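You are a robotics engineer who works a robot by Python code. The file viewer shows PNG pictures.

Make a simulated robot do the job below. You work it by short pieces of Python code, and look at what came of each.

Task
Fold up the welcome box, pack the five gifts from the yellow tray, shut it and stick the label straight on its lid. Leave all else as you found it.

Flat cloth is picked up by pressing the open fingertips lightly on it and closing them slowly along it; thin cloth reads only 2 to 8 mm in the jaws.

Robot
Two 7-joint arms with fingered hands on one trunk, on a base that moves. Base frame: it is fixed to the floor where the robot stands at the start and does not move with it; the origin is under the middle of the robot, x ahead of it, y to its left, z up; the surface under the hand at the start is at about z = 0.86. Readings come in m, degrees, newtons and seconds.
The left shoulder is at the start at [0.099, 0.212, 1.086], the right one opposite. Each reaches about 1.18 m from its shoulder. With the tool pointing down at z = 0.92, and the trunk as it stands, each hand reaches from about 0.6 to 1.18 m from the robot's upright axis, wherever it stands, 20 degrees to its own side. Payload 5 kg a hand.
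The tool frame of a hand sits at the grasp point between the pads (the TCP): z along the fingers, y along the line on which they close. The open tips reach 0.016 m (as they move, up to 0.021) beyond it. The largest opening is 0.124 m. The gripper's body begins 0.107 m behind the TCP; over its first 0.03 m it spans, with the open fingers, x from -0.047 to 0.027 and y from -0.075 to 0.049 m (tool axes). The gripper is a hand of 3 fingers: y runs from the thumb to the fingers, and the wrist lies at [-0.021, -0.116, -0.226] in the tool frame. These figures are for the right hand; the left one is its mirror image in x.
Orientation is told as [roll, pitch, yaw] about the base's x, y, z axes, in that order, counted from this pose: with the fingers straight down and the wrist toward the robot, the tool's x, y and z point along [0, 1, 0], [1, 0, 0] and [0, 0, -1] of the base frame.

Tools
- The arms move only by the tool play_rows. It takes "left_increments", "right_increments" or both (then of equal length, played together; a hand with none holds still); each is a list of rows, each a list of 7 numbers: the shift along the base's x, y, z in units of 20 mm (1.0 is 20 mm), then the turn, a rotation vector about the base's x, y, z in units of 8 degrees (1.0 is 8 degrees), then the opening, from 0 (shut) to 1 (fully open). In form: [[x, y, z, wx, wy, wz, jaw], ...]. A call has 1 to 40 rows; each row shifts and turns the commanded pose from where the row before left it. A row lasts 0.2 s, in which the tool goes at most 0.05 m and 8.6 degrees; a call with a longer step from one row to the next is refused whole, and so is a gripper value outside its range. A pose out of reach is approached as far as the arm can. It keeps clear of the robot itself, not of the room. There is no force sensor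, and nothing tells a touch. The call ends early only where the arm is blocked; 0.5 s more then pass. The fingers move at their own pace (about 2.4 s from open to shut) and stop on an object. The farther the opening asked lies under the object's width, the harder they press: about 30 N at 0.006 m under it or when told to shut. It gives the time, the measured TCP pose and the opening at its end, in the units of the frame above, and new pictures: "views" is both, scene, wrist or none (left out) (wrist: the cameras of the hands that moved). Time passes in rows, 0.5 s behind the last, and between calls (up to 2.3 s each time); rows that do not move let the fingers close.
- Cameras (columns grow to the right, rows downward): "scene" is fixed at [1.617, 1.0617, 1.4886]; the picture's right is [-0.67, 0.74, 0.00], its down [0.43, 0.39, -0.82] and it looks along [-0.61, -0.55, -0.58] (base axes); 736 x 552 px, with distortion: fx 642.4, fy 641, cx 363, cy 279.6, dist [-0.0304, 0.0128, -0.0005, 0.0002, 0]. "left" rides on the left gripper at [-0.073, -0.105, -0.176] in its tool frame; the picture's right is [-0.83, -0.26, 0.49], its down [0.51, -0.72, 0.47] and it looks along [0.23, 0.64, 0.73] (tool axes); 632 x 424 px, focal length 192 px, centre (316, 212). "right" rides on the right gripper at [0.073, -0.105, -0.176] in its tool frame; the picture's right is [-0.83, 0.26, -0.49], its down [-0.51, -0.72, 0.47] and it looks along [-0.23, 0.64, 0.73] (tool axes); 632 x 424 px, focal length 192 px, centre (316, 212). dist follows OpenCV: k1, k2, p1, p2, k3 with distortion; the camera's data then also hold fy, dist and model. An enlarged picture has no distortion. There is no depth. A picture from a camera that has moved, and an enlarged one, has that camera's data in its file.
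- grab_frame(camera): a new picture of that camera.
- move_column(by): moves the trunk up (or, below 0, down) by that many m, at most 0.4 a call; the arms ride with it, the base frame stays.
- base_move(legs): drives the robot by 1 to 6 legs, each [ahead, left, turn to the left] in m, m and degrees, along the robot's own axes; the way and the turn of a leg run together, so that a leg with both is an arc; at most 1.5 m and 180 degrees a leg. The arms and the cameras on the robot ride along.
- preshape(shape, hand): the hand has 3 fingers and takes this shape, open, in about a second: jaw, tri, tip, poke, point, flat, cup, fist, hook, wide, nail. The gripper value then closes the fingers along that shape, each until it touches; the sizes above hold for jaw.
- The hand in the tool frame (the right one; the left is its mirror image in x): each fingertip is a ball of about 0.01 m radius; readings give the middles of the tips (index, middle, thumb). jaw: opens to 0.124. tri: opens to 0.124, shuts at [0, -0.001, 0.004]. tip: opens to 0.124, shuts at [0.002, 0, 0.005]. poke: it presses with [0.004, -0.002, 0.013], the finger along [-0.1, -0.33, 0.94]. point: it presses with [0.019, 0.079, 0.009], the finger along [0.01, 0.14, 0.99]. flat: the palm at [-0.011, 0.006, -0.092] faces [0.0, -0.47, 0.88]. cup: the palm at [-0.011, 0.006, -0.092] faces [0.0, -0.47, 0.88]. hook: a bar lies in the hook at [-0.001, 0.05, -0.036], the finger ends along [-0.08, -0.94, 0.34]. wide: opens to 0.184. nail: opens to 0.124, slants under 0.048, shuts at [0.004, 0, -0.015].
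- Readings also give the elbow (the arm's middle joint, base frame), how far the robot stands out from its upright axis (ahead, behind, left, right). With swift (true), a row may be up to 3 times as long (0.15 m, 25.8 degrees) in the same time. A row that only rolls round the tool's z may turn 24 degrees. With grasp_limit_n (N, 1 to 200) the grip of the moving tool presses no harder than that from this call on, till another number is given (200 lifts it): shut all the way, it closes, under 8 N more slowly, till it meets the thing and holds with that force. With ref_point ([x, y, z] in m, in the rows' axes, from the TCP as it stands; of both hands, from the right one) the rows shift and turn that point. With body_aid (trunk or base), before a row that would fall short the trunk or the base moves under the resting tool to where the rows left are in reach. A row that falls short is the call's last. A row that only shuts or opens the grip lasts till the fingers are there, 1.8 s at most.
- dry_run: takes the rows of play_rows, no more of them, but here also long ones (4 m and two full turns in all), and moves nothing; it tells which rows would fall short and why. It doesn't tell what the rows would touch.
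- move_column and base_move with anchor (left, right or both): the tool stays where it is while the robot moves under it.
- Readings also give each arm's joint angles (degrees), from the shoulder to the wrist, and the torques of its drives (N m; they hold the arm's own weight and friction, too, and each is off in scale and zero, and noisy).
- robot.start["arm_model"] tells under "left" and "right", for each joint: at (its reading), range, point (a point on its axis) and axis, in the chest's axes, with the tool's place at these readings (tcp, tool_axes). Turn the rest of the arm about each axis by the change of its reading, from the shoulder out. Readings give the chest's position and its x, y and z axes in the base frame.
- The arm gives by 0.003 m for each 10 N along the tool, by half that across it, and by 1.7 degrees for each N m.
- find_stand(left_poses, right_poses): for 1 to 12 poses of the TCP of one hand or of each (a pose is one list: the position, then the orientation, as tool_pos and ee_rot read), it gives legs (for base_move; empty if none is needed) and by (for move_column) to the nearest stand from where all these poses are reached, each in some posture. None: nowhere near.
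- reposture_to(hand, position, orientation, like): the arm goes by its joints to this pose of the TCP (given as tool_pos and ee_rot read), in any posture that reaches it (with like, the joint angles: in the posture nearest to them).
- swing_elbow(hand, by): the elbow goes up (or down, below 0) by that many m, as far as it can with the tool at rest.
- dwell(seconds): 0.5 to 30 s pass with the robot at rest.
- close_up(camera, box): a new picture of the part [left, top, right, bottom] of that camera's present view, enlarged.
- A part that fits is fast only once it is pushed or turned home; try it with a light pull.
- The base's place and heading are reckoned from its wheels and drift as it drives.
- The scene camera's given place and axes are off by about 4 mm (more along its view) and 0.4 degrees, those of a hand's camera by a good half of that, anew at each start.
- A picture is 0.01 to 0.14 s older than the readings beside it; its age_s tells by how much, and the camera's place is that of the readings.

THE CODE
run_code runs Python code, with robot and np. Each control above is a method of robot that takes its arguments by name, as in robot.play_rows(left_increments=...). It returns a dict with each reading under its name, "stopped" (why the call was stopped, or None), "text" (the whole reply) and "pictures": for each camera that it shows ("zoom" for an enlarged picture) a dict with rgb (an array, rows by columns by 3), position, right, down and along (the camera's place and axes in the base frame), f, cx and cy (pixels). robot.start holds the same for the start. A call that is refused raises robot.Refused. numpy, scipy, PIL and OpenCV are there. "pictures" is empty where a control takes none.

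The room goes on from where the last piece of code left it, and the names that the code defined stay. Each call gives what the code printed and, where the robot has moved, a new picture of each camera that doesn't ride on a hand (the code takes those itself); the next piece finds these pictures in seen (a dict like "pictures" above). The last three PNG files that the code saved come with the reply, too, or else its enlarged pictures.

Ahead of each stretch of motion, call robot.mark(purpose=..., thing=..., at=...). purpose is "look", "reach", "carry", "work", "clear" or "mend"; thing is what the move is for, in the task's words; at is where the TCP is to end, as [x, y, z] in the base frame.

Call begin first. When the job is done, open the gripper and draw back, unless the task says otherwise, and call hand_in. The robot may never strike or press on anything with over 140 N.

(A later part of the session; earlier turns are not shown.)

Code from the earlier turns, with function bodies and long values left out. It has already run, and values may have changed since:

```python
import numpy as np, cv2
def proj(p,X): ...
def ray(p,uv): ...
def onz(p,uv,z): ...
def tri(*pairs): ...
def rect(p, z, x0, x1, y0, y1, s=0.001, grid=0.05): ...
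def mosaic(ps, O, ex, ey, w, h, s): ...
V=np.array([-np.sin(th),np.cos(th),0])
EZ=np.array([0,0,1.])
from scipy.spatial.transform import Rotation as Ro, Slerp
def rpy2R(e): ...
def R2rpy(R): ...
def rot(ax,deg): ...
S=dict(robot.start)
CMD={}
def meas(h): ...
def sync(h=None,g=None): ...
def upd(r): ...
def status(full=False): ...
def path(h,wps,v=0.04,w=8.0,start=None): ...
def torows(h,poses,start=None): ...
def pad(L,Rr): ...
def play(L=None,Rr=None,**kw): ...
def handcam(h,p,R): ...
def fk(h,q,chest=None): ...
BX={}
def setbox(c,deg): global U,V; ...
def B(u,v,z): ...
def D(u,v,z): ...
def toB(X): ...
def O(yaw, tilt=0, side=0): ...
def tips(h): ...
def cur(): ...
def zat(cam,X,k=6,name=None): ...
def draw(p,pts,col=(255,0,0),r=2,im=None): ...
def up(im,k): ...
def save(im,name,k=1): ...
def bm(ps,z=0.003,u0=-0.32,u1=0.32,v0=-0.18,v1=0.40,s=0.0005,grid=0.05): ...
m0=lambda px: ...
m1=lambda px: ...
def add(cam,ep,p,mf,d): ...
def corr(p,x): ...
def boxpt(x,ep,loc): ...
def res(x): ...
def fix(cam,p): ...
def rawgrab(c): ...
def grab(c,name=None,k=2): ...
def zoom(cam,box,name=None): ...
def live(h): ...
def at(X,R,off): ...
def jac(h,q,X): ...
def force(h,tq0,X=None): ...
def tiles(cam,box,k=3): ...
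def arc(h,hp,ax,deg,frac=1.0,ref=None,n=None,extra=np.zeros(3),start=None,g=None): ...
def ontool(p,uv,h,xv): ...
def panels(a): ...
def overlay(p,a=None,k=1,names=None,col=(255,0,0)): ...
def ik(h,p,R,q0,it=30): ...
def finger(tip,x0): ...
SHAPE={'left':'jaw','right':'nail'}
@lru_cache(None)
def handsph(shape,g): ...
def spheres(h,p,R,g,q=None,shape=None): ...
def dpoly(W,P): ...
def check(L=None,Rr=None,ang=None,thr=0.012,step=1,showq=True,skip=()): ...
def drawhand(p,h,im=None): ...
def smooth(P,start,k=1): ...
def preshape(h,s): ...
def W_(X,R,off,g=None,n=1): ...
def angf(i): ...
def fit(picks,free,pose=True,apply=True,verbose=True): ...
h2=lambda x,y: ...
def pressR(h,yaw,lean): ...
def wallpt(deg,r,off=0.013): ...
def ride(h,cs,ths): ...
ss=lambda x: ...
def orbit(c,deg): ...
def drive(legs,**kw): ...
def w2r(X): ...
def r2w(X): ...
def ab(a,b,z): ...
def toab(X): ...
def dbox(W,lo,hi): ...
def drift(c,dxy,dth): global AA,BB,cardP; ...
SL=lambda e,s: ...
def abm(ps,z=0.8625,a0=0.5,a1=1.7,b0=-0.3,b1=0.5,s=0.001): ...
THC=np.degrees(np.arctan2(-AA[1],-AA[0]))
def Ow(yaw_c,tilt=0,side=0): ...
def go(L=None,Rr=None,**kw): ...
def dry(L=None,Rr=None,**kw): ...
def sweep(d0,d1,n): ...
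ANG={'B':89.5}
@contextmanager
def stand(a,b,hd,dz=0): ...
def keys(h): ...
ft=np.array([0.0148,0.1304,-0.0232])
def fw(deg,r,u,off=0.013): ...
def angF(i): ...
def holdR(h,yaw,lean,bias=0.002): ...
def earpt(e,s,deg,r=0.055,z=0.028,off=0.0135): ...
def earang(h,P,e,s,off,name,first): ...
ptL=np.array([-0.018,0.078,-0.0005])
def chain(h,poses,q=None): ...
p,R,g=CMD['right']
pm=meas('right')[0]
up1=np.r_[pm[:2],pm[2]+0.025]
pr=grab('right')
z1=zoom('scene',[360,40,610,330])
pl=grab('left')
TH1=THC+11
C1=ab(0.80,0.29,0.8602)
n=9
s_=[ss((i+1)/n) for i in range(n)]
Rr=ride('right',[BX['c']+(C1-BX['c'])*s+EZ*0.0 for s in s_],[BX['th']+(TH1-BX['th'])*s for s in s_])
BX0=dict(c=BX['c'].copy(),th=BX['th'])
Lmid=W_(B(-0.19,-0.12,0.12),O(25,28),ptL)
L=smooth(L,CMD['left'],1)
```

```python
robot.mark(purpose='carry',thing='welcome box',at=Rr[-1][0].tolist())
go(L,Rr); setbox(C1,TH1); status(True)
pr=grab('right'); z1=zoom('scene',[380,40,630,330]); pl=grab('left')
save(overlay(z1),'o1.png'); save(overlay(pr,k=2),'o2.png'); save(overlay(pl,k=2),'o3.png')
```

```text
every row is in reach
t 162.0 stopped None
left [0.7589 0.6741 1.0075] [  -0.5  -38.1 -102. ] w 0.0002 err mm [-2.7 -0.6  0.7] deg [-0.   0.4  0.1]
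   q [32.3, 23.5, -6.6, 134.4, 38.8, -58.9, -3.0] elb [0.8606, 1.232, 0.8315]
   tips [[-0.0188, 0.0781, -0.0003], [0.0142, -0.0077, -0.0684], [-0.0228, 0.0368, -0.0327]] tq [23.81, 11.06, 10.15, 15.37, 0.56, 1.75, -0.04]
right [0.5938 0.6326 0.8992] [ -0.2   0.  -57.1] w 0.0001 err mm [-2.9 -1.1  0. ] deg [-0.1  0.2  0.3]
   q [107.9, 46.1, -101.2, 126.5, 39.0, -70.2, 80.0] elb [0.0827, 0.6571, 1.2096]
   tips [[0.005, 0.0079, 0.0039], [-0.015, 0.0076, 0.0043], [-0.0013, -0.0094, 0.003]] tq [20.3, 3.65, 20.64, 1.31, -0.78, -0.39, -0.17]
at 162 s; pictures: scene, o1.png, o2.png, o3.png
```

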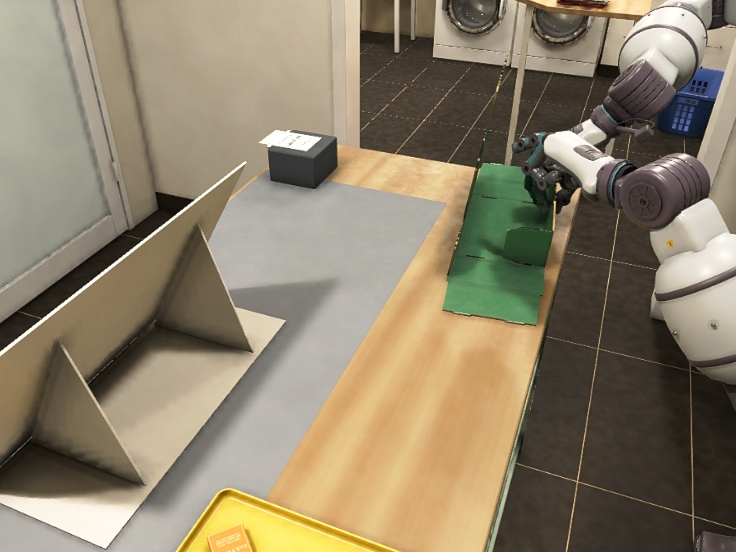

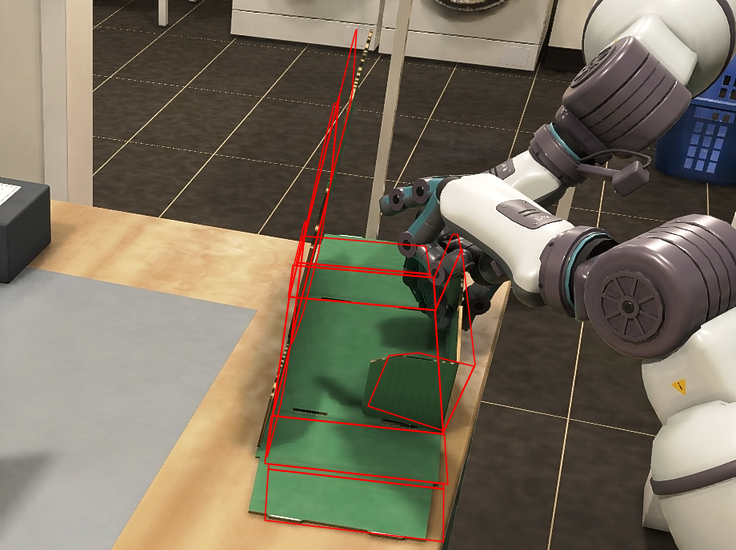

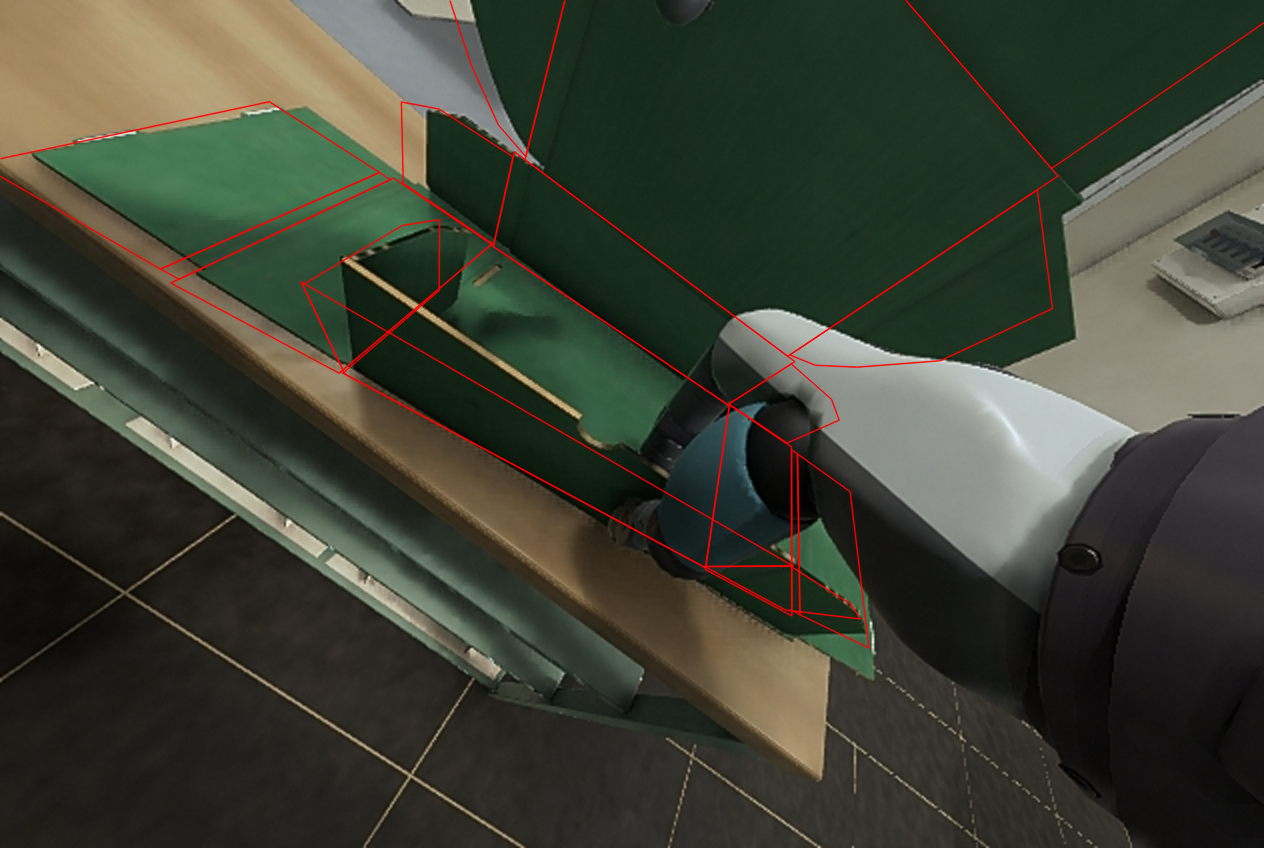

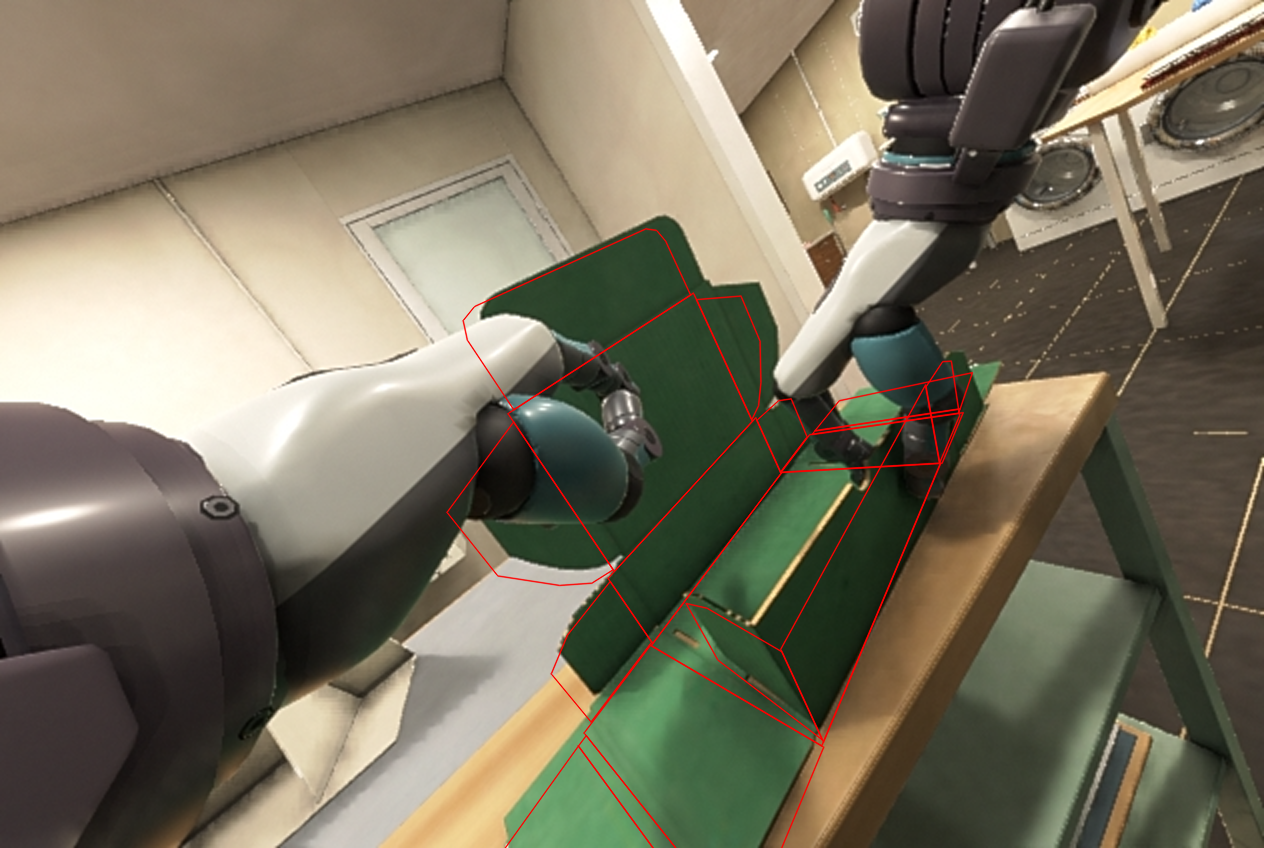

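```python
picks=[(z1,SL(-1,1),0,np.array([310,411.5])),(z1,'In',2,np.array([248,512.])),(z1,'In',1,np.array([426,540.])),(pr,SL(-1,1),0,h2(487,274)),(pr,'In',1,h2(32,154)),(pr,'In',2,h2(306,106)),(pr,'If',1,h2(873,680)),
(pr,'F',3,h2(343,259)),(pl,'F',3,h2(755,625)),(pr,'eFn',2,h2(467,232)),(pl,SL(-1,1),0,h2(686,638)),(pl,'df',4,h2(759,283)),(pr,'df',4,h2(1075,338))]
fit(picks,['F','B','eFn'])
print(toab(BX['c']),BX['th']-THC, toB(tips('right')).round(4))
save(overlay(z1),'o1.png')
```

```text
dxy,dth [-7.6 -1.2 -3.7] {'F': 87.7, 'B': 98.3, 'eFn': 95.2} res mm [-2.  -1.3  0.1 -2.7 -1.6 -2.7  0.3  1.4 -1.1  1.8 -0.6  2.6  0.6 -0.6 -0.3  0.4 -1.8  3.  -0.8  1.  -0.4  3.5 -0.   2.   1.3  0.6]
[0.7925 0.2917 0.8602] 7.347386371960937 [[ 0.0406 -0.0722  0.0351]
 [ 0.0606 -0.0712  0.0348]
 [ 0.0481 -0.0891  0.036 ]]
at 162 s; pictures: o1.png
```

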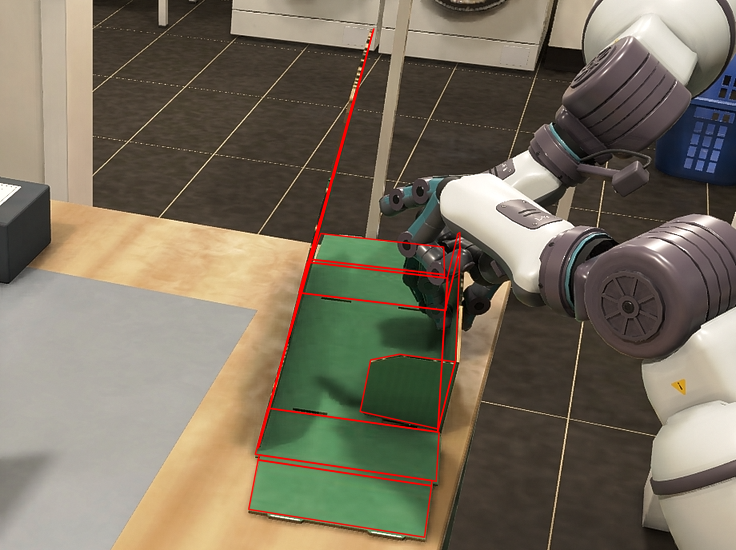

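```python
tqL=np.array(S['left_joint torques']); tqR=np.array(S['right_joint torques'])
p,R,g=CMD['right']; Rr=path('right',[(p-EZ*0.004,R,0.0,2)])
L=path('left',[W_(B(-0.045,0.04,0.195),O(48,38),ptL,n=2),W_(B(-0.03,0.135,0.187),O(50,36),ptL,n=4)])
check(L,Rr,skip=['F','L'])
robot.mark(purpose='work',thing='lid of the welcome box',at=L[-1][0].tolist())
go(L,Rr); status(); print(force('left',tqL),force('right',tqR))
z1=zoom('scene',[380,40,630,330]); save(overlay(z1),'o1.png')
```

```text
('left', 'T') rows 1-5 min -18 mm at 4 palm ['idx1', 'idx2', 'palm']
('left', 'dn') rows 2-5 min -10 mm at 3 mid2 ['mid1', 'mid2', 'mid3', 'th1']
left 6 q [ 47.  19. -12. 115.  38. -58.  -7.] elbowB [-0.4211 -0.3724 -0.0069]
right 6 q [ 107.   46. -101.  126.   38.  -70.   81.] elbowB [ 0.4791 -0.344   0.3483]
every row is in reach
t 163.7 stopped None
left [0.7931 0.5419 1.0007] [  -0.2  -36.1 -101.3] w 0.1191 err mm [-1.1  2.  -0.2] deg [-0.1  0.2 -0.4]
   q [46.7, 19.1, -12.2, 115.6, 37.9, -57.6, -6.5] elb [0.8639, 1.1156, 0.8544]
right [0.5944 0.6337 0.8979] [ -0.3  -0.1 -57.1] w 0.0002 err mm [-2.3 -0.   2.7] deg [-0.2  0.2  0.3]
   q [107.8, 46.2, -101.2, 126.6, 38.8, -70.2, 80.1] elb [0.0838, 0.6526, 1.2118]
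[ 2.4  3.  -3. ] [-0.  -2.2  8.5]
at 164 s; pictures: scene, o1.png
```

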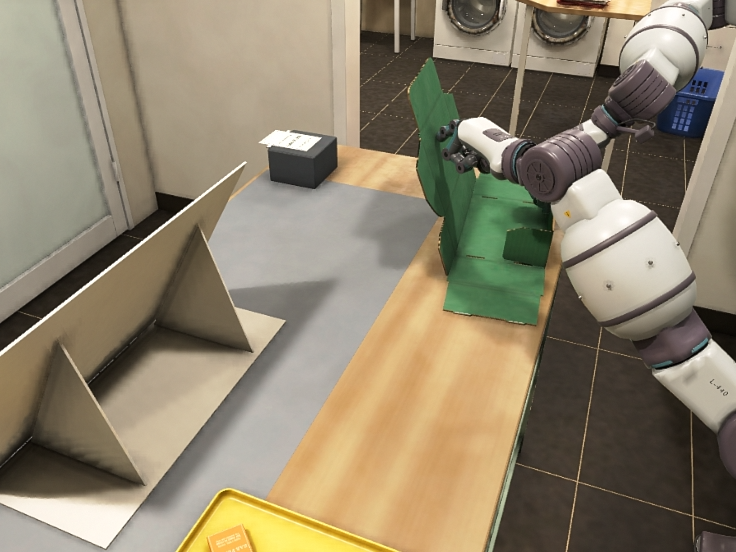

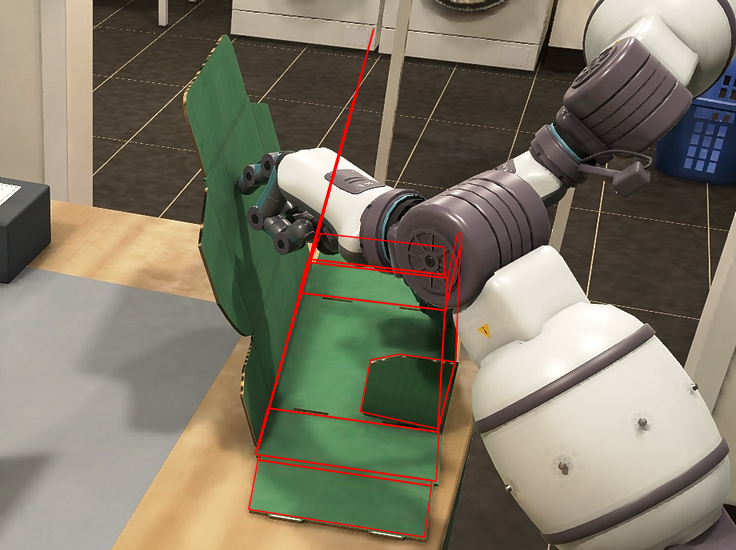

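```python
z2=zoom('scene',[395,50,495,290]); print(z2['rgb'].shape)
a=dict(ANG,B=76,L=-6)
save(overlay(z2,a,k=2,names=['B','L','T','dn','df','eBn']),'o1.png')
pr=grab('right'); save(overlay(pr,a,k=2,names=['B','L','T','dn','df','eBn','base']),'o2.png')
```

```text
(550, 736, 3)
at 164 s; pictures: o1.png, o2.png
```

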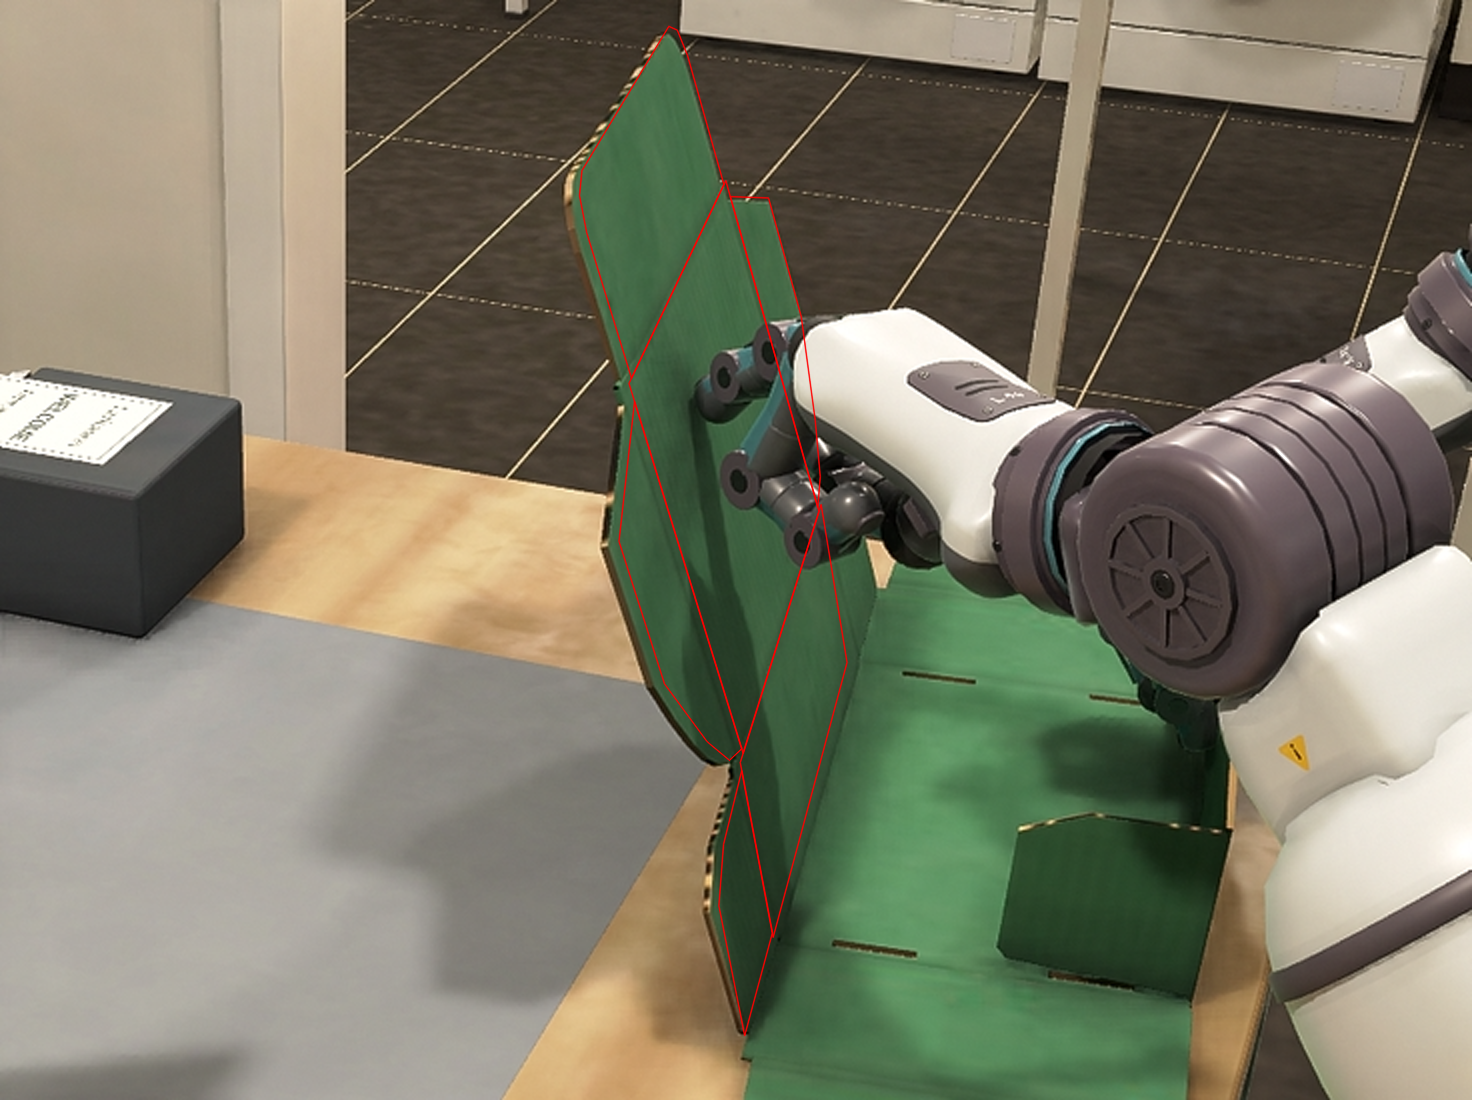

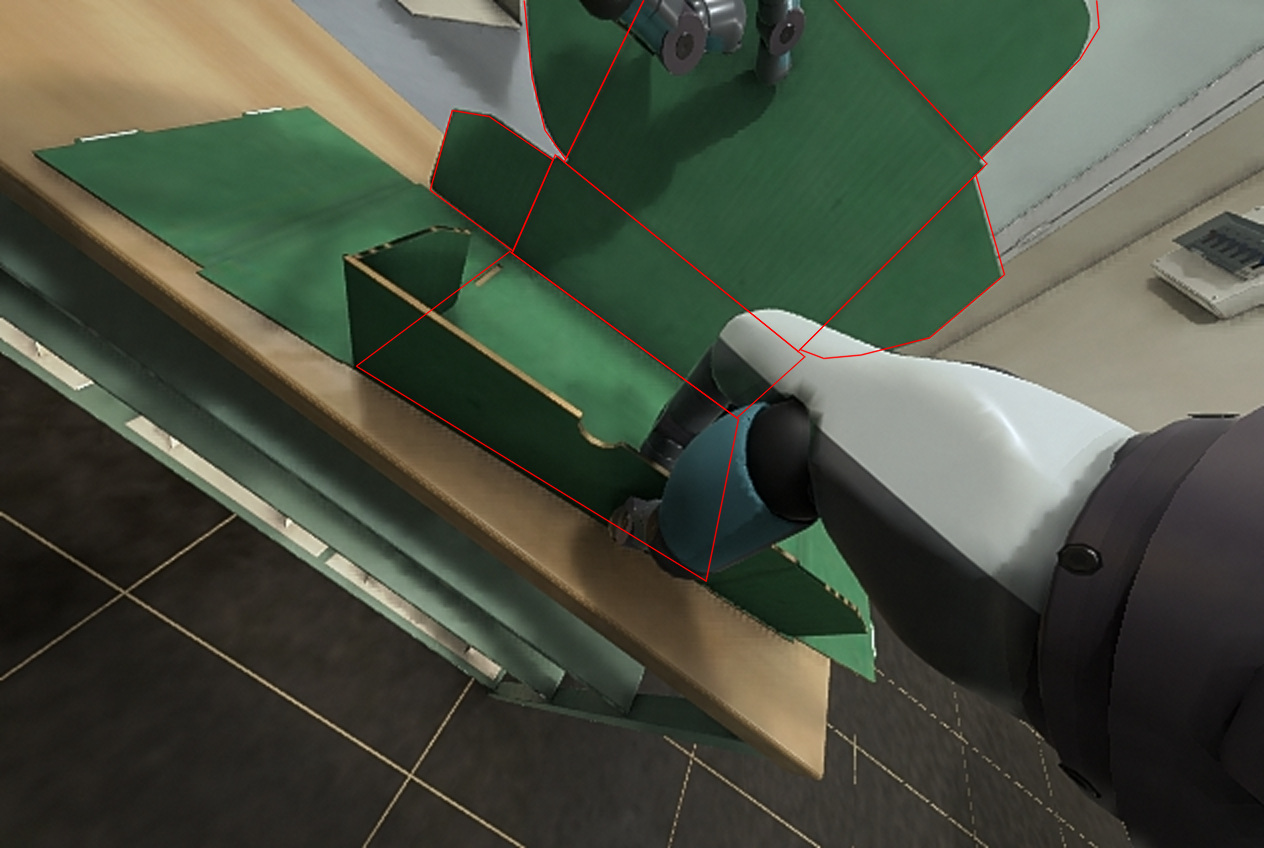

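```python
L=path('left',[W_(B(-0.07,0.06,0.19),O(40,36),ptL,n=3),W_(B(-0.17,0.025,0.175),O(25,33),ptL,n=3)])
L=smooth(L,CMD['left'])
robot.mark(purpose='reach',thing='back left ear of the box',at=at(earpt(-1,1,-10),O(-12,28),ptL).tolist())
go(L); status()
z2=zoom('scene',[395,50,495,290]); a=dict(ANG,B=88,L=-2)
save(overlay(z2,a,k=2,names=['B','L','T','dn','df','eBn']),'o1.png')
pr=grab('right'); save(overlay(pr,a,k=2,names=['B','L','T','dn','df','eBn','base']),'o2.png')
```

```text
every row is in reach
t 165.9 stopped None
left [0.8871 0.6923 0.9932] [  -0.2  -33.  -126. ] w 0.1191 err mm [0.6 4.5 0.9] deg [ 0.1  0.1 -0.1]
   q [38.8, 39.6, 0.3, 113.3, 88.6, -64.1, -37.8] elb [0.9799, 1.2446, 0.9146]
right [0.593  0.6335 0.898 ] [ -0.2   0.  -57.2] w 0.0 err mm [-3.7 -0.2  2.8] deg [-0.1  0.2  0.2]
   q [107.8, 46.2, -101.2, 126.6, 38.8, -70.3, 80.1] elb [0.0838, 0.6526, 1.2118]
at 166 s; pictures: scene, o1.png, o2.png
```

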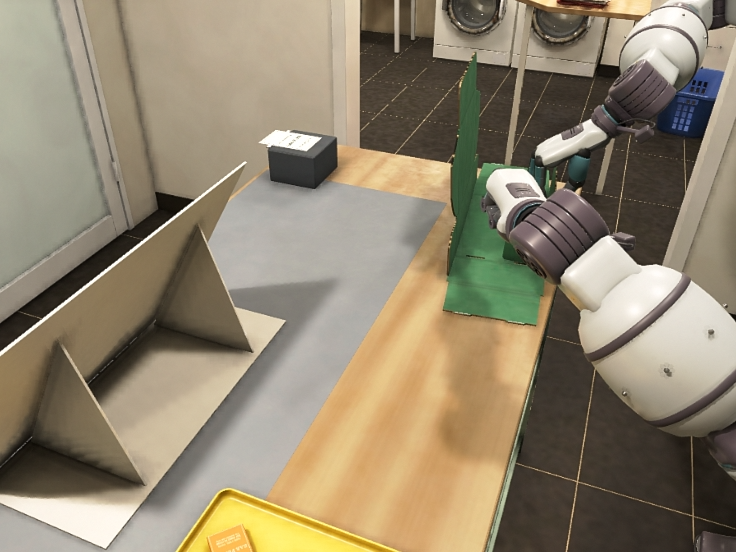

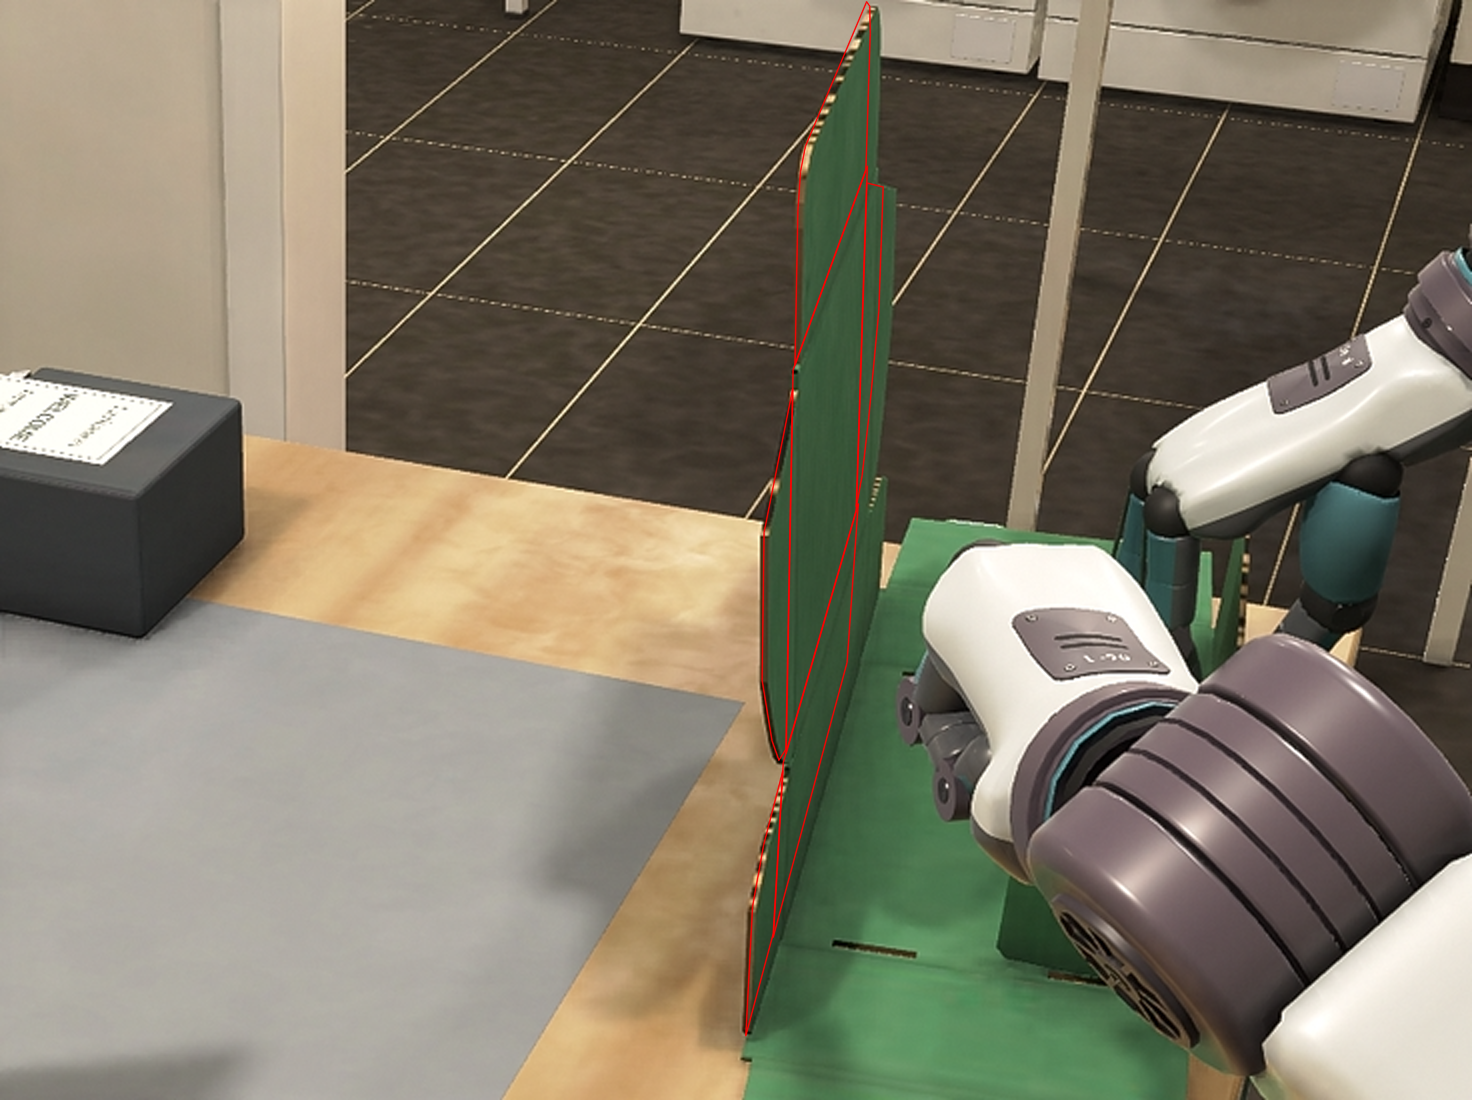

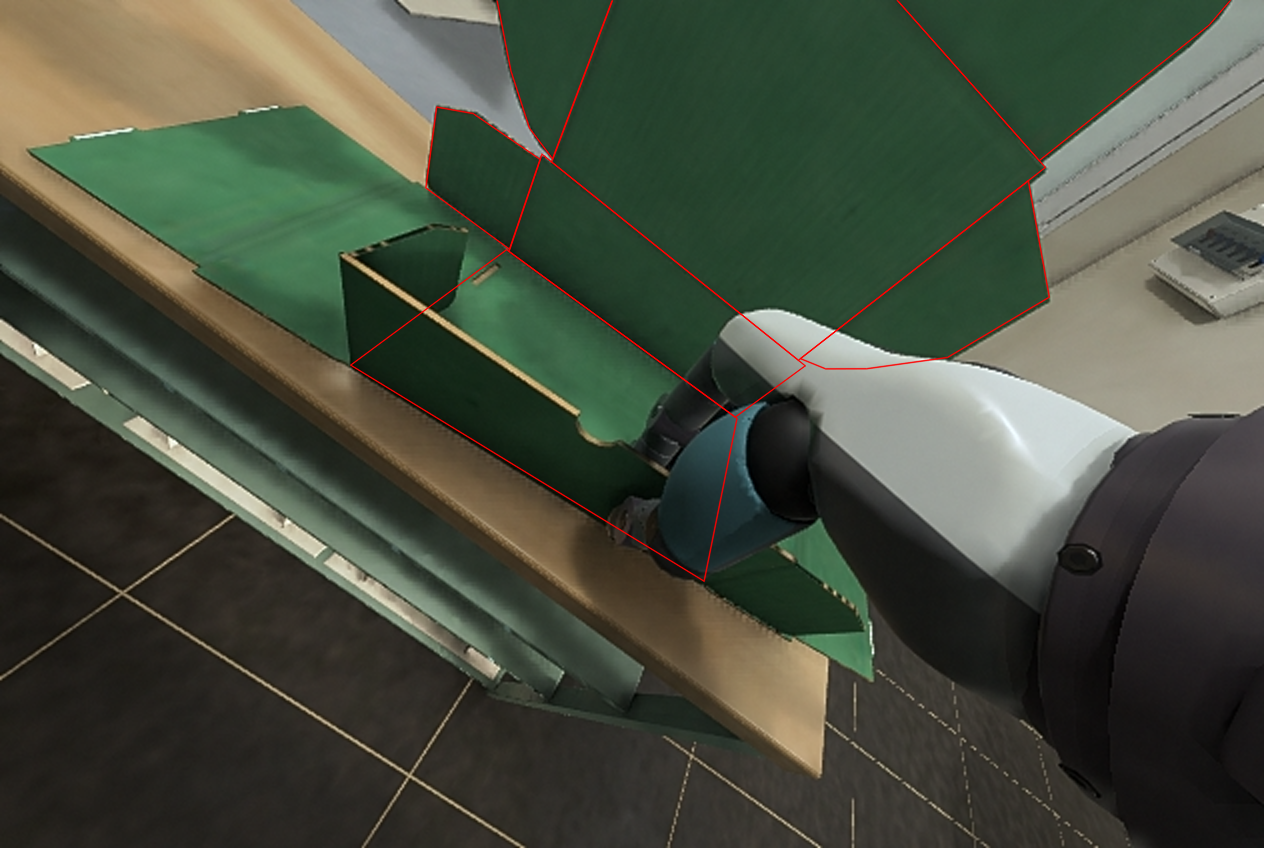

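```python
ANG.update(B=88,L=-2)
A_=path('left',[W_(B(-0.245,0.035,0.10),O(8,30),ptL),W_(B(-0.235,0.098,0.042),O(-10,28),ptL),W_(earpt(-1,1,-6),O(-12,28),ptL,n=2)])
A_=smooth(A_,CMD['left'])
F_=path('left',[W_(earpt(-1,1,a),O(-12+a*0.3,28-a*0.04),ptL) for a in list(range(8,137,16))+[144]],start=A_[-1])
L=A_+F_; print(len(A_),len(L))
check(L,None,ang=earang('left',L,-1,1,ptL,'eBn',len(A_)),thr=0.01); dry(L)
```

```text
8 18
('right', 'F') rows 0-17 min -1 mm at 0 th2 ['th2']
('left', 'eBn') rows 6-17 min -1 mm at 8 idx2 ['idx2']
('left', 'eFn') rows 17-17 min 6 mm at 17 th2 ['th2']
left 18 q [ 39.  33. -14. 112.  64. -59. -28.] elbowB [-0.5389 -0.429   0.0165]
every row is in reach
at 166 s; pictures: scene
```

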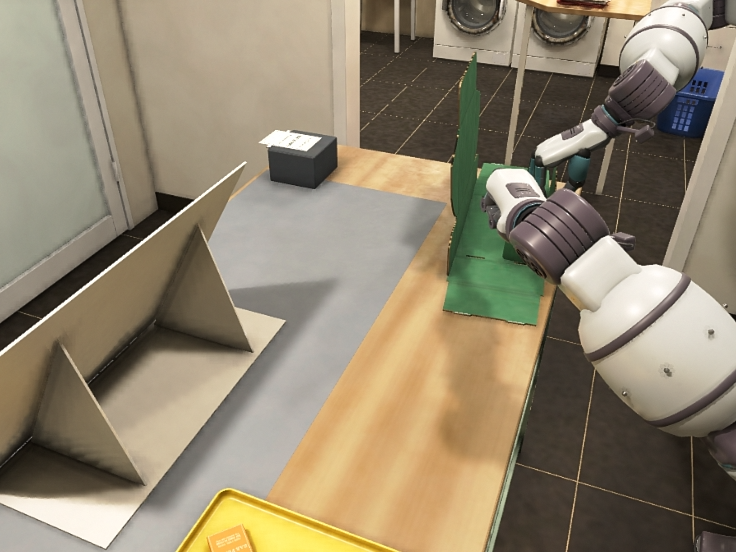

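```python
F_=path('left',[W_(earpt(-1,1,a),O(-12+a*0.3,28-a*0.04),ptL) for a in [8,22,38,54,70,86,102,116,128,138]],start=A_[-1])
L=A_+F_
robot.mark(purpose='work',thing='back left ear of the box',at=L[-1][0].tolist())
go(L); status(); print(toB(tips('left'))[0].round(4),toB(earpt(-1,1,138)).round(4))
a=dict(ANG,B=84,eBn=132)
pr=grab('right'); pl=grab('left'); save(overlay(pr,a,k=2,names=['B','L','dn','eBn','base']),'o2.png'); save(overlay(pl,a,k=2,names=['B','L','dn','eBn','base']),'o3.png')
```

```text
every row is in reach
t 170.1 stopped None
left [0.8168 0.6551 0.8602] [  -0.3  -22.4 -122. ] w 0.0 err mm [-1.5  4.3  2.3] deg [ 0.2  0.2 -0.5]
   q [38.4, 33.7, -13.2, 111.5, 67.4, -60.3, -30.4] elb [0.9372, 1.2267, 0.878]
right [0.5932 0.6334 0.8979] [ -0.2  -0.1 -57.2] w 0.0 err mm [-3.5 -0.3  2.7] deg [-0.2  0.1  0.2]
   q [107.8, 46.2, -101.2, 126.6, 38.8, -70.3, 80.1] elb [0.0838, 0.6526, 1.2118]
[-0.087   0.027   0.0299] [-0.0876  0.0327  0.028 ]
at 170 s; pictures: scene, o2.png, o3.png
```

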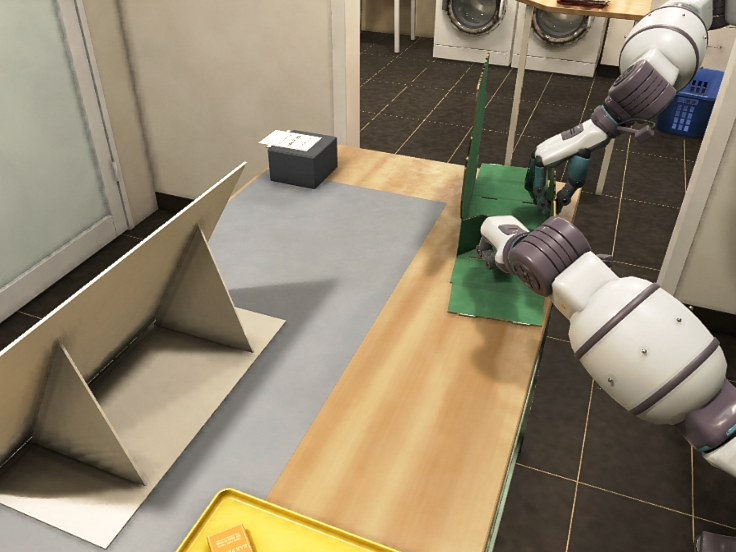

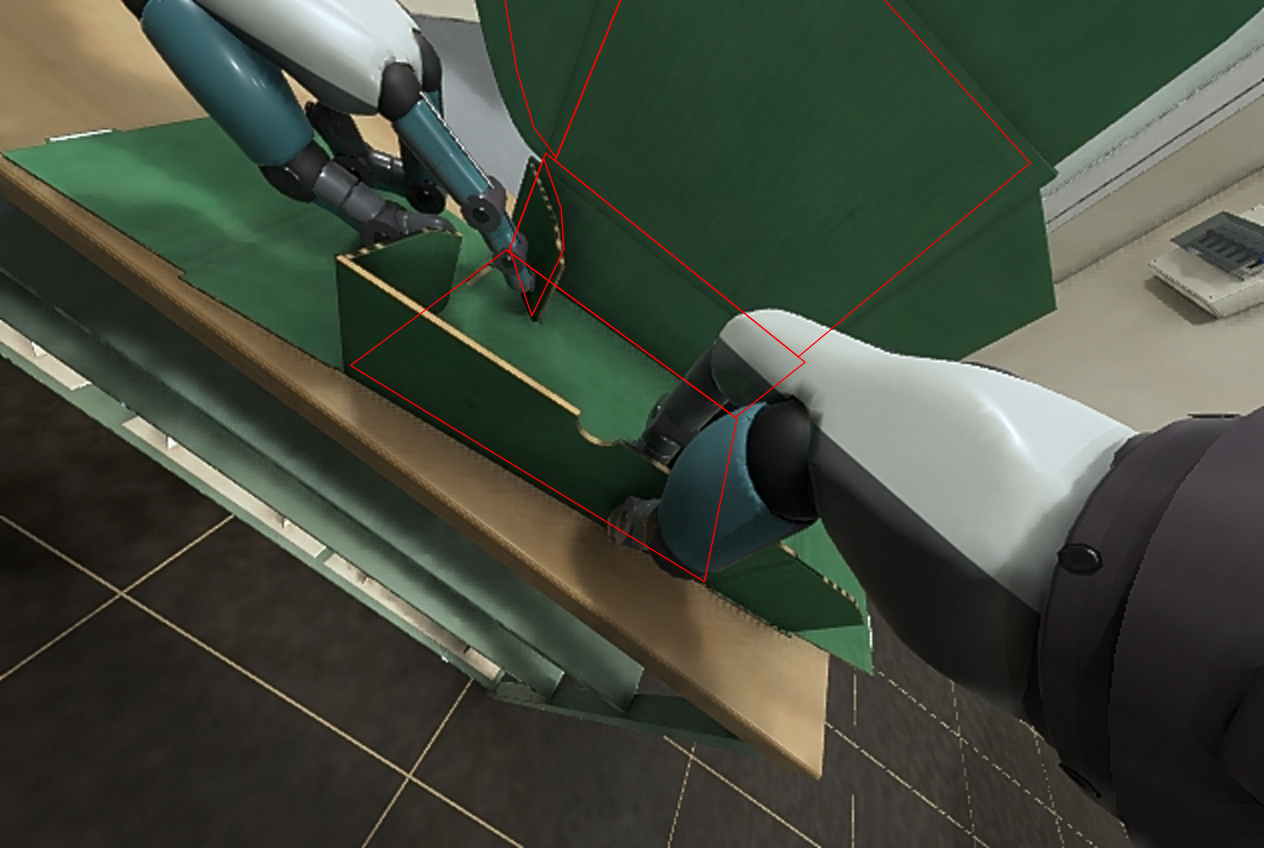

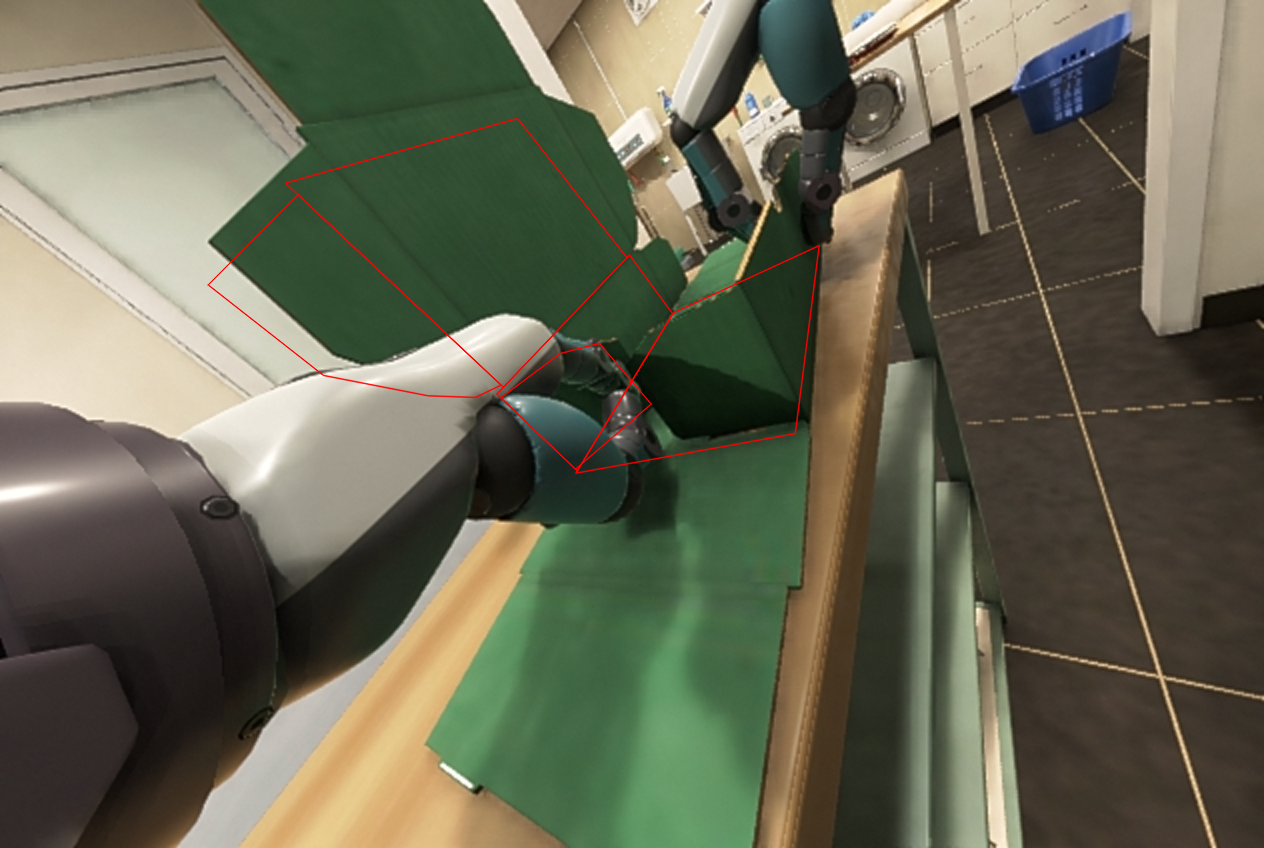

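```python
picks=[(pl,'In',2,h2(426,744)),(pl,'Sn',1,h2(801,586)),(pr,'Sn',1,h2(180,277)),(pr,'If',1,h2(873,675)),(pr,'In',1,h2(3,152)),
(pr,'F',3,h2(338,257)),(pr,'eFn',2,h2(460,236)),(pl,'eFn',2,h2(634,352)),(pl,'dn',4,h2(208,241)),(pr,'df',4,h2(1056,309)),(pr,'eBn',1,h2(535,320)),(pr,'eBn',2,h2(564,263)),(pr,'eBn',4,h2(533,160))]
ANG['eBn']=130
fit(picks,['F','B','L','eFn','eBn'])
print(toab(BX['c']),BX['th']-THC, toB(tips('left')).round(4))
```

```text
dxy,dth [-1.2  3.3  0.9] {'F': 87.2, 'B': 88.5, 'L': 4.6, 'eFn': 98.2, 'eBn': 138.0} res mm [ 0.   2.2 -1.   1.5  0.9  1.1 -0.   0.   1.2  3.4 -3.2  2.5  1.7  1.2 -1.7  2.4 -0.9  0.9  1.8 -0.1 -0.   2.   0.1 -1.2  0.  -0.4]
[0.7925 0.2952 0.8602] 8.231384825045438 [[-0.086   0.0319  0.0299]
 [-0.1952  0.0118  0.0602]
 [-0.1294  0.0048  0.0444]]
at 170 s; pictures: none, as the robot has not moved
```

```python
ANG.update(B=90,L=0)
Rf=O(0,27)
hover=at(B(-0.345,-0.005,0.075),Rf,ft)
L=path('left',[W_(earpt(-1,1,126,z=0.06),O(28,22),ptL,n=2),W_(earpt(-1,1,112,z=0.105),O(24,23),ptL,n=2),W_(B(-0.22,0.0,0.135),O(14,25),ptL),(hover+EZ*0.015,Rf)])
L=L[:2]+smooth(L[2:],L[1])
RH0=list(CMD['right'])
def tiltR(deg,base=None,pu=0.24,dz=0.0):
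    p,R,g=base or RH0; M=rot(V,deg); h=B(pu,0,0); return [h+M@(p+EZ*dz-h),M@R,g]
Rr=[RH0]*6+[tiltR(d,dz=0.004*min(1,d/2)) for d in(1,2.5,4.5,6,7)]
print(len(L)); check(L,Rr,ang=dict(ANG,eBn=138),skip=['F'],thr=0.01); dry(L,Rr)
print(toB(Rr[-1][0]), toB(L[-1][0]+L[-1][1]@ptL),toB(L[-1][0]+L[-1][1]@ft))
```

```text
12
('left', 'eBn') rows 0-0 min 2 mm at 0 idx2 ['idx2']
left 12 q [ 35.  49.   4.  86. 111. -92. -79.] elbowB [-0.6555 -0.4375  0.0988]
right 12 q [109.  50. -99. 127.  42. -63.  80.] elbowB [ 0.4979 -0.3773  0.3584]
every row is in reach
[ 0.0486 -0.0765  0.0628] [-0.3814 -0.0378  0.046 ] [-0.345 -0.005  0.09 ]
at 170 s; pictures: scene
```

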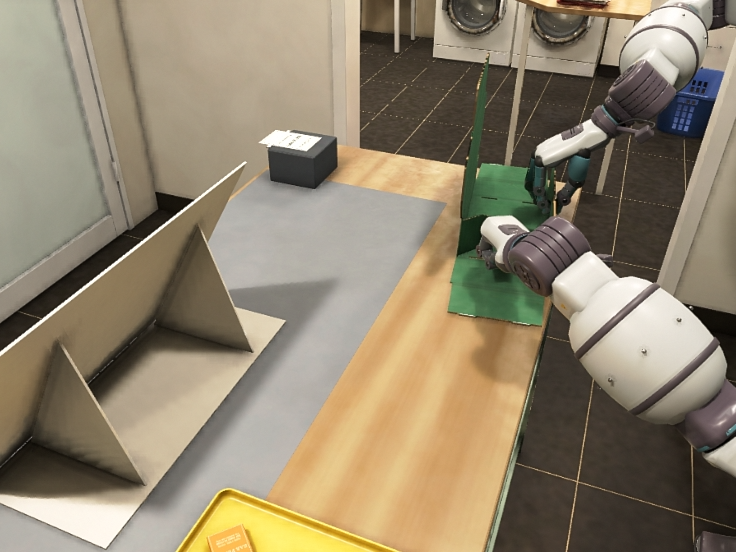

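```python
Rr=[RH0]*8+[tiltR(d,dz=0.004*min(1,d/2)) for d in(1.2,3.2,5.5,7)]
robot.mark(purpose='reach',thing='left side wall of the box',at=hover.tolist())
go(L,Rr); preshape('left','flat'); status(True)
ANG['eBn']=92
pr=grab('right'); pl=grab('left'); z1=zoom('scene',[380,40,630,330])
save(overlay(pr,k=2),'o2.png'); save(overlay(pl,k=2),'o3.png'); save(overlay(z1),'o1.png')
```

```text
every row is in reach
left flat [[-0.0164, 0.1165, -0.0252], [0.0152, 0.1247, -0.0173], [-0.0531, 0.0688, -0.0576]] 0.1188
t 174.1 stopped None
left [1.0528 0.8329 0.8735] [   0.1  -27.2 -150.1] w 0.1188 err mm [0.3 2.8 3.2] deg [-0.2  0.1  0.1]
   q [35.1, 47.7, 5.8, 86.8, 110.5, -92.9, -78.1] elb [1.0182, 1.293, 0.9566]
   tips [[-0.0164, 0.1165, -0.0252], [0.0152, 0.1247, -0.0173], [-0.0531, 0.0688, -0.0576]] tq [26.57, 31.98, 17.24, 14.07, 2.32, 0.29, -0.07]
right [0.5899 0.63   0.9234] [  6.8   0.  -57.2] w 0.0 err mm [-1.4 -0.6  0.4] deg [0.2 0.3 0.2]
   q [107.7, 50.7, -98.1, 127.4, 43.0, -63.9, 78.9] elb [0.0507, 0.6694, 1.2127]
   tips [[0.0065, 0.0077, 0.0042], [-0.015, 0.0077, 0.0038], [-0.0004, -0.0087, 0.0035]] tq [19.69, 3.36, 20.15, 1.36, -0.72, 0.01, 0.04]
at 174 s; pictures: scene, o2.png, o3.png, o1.png
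```

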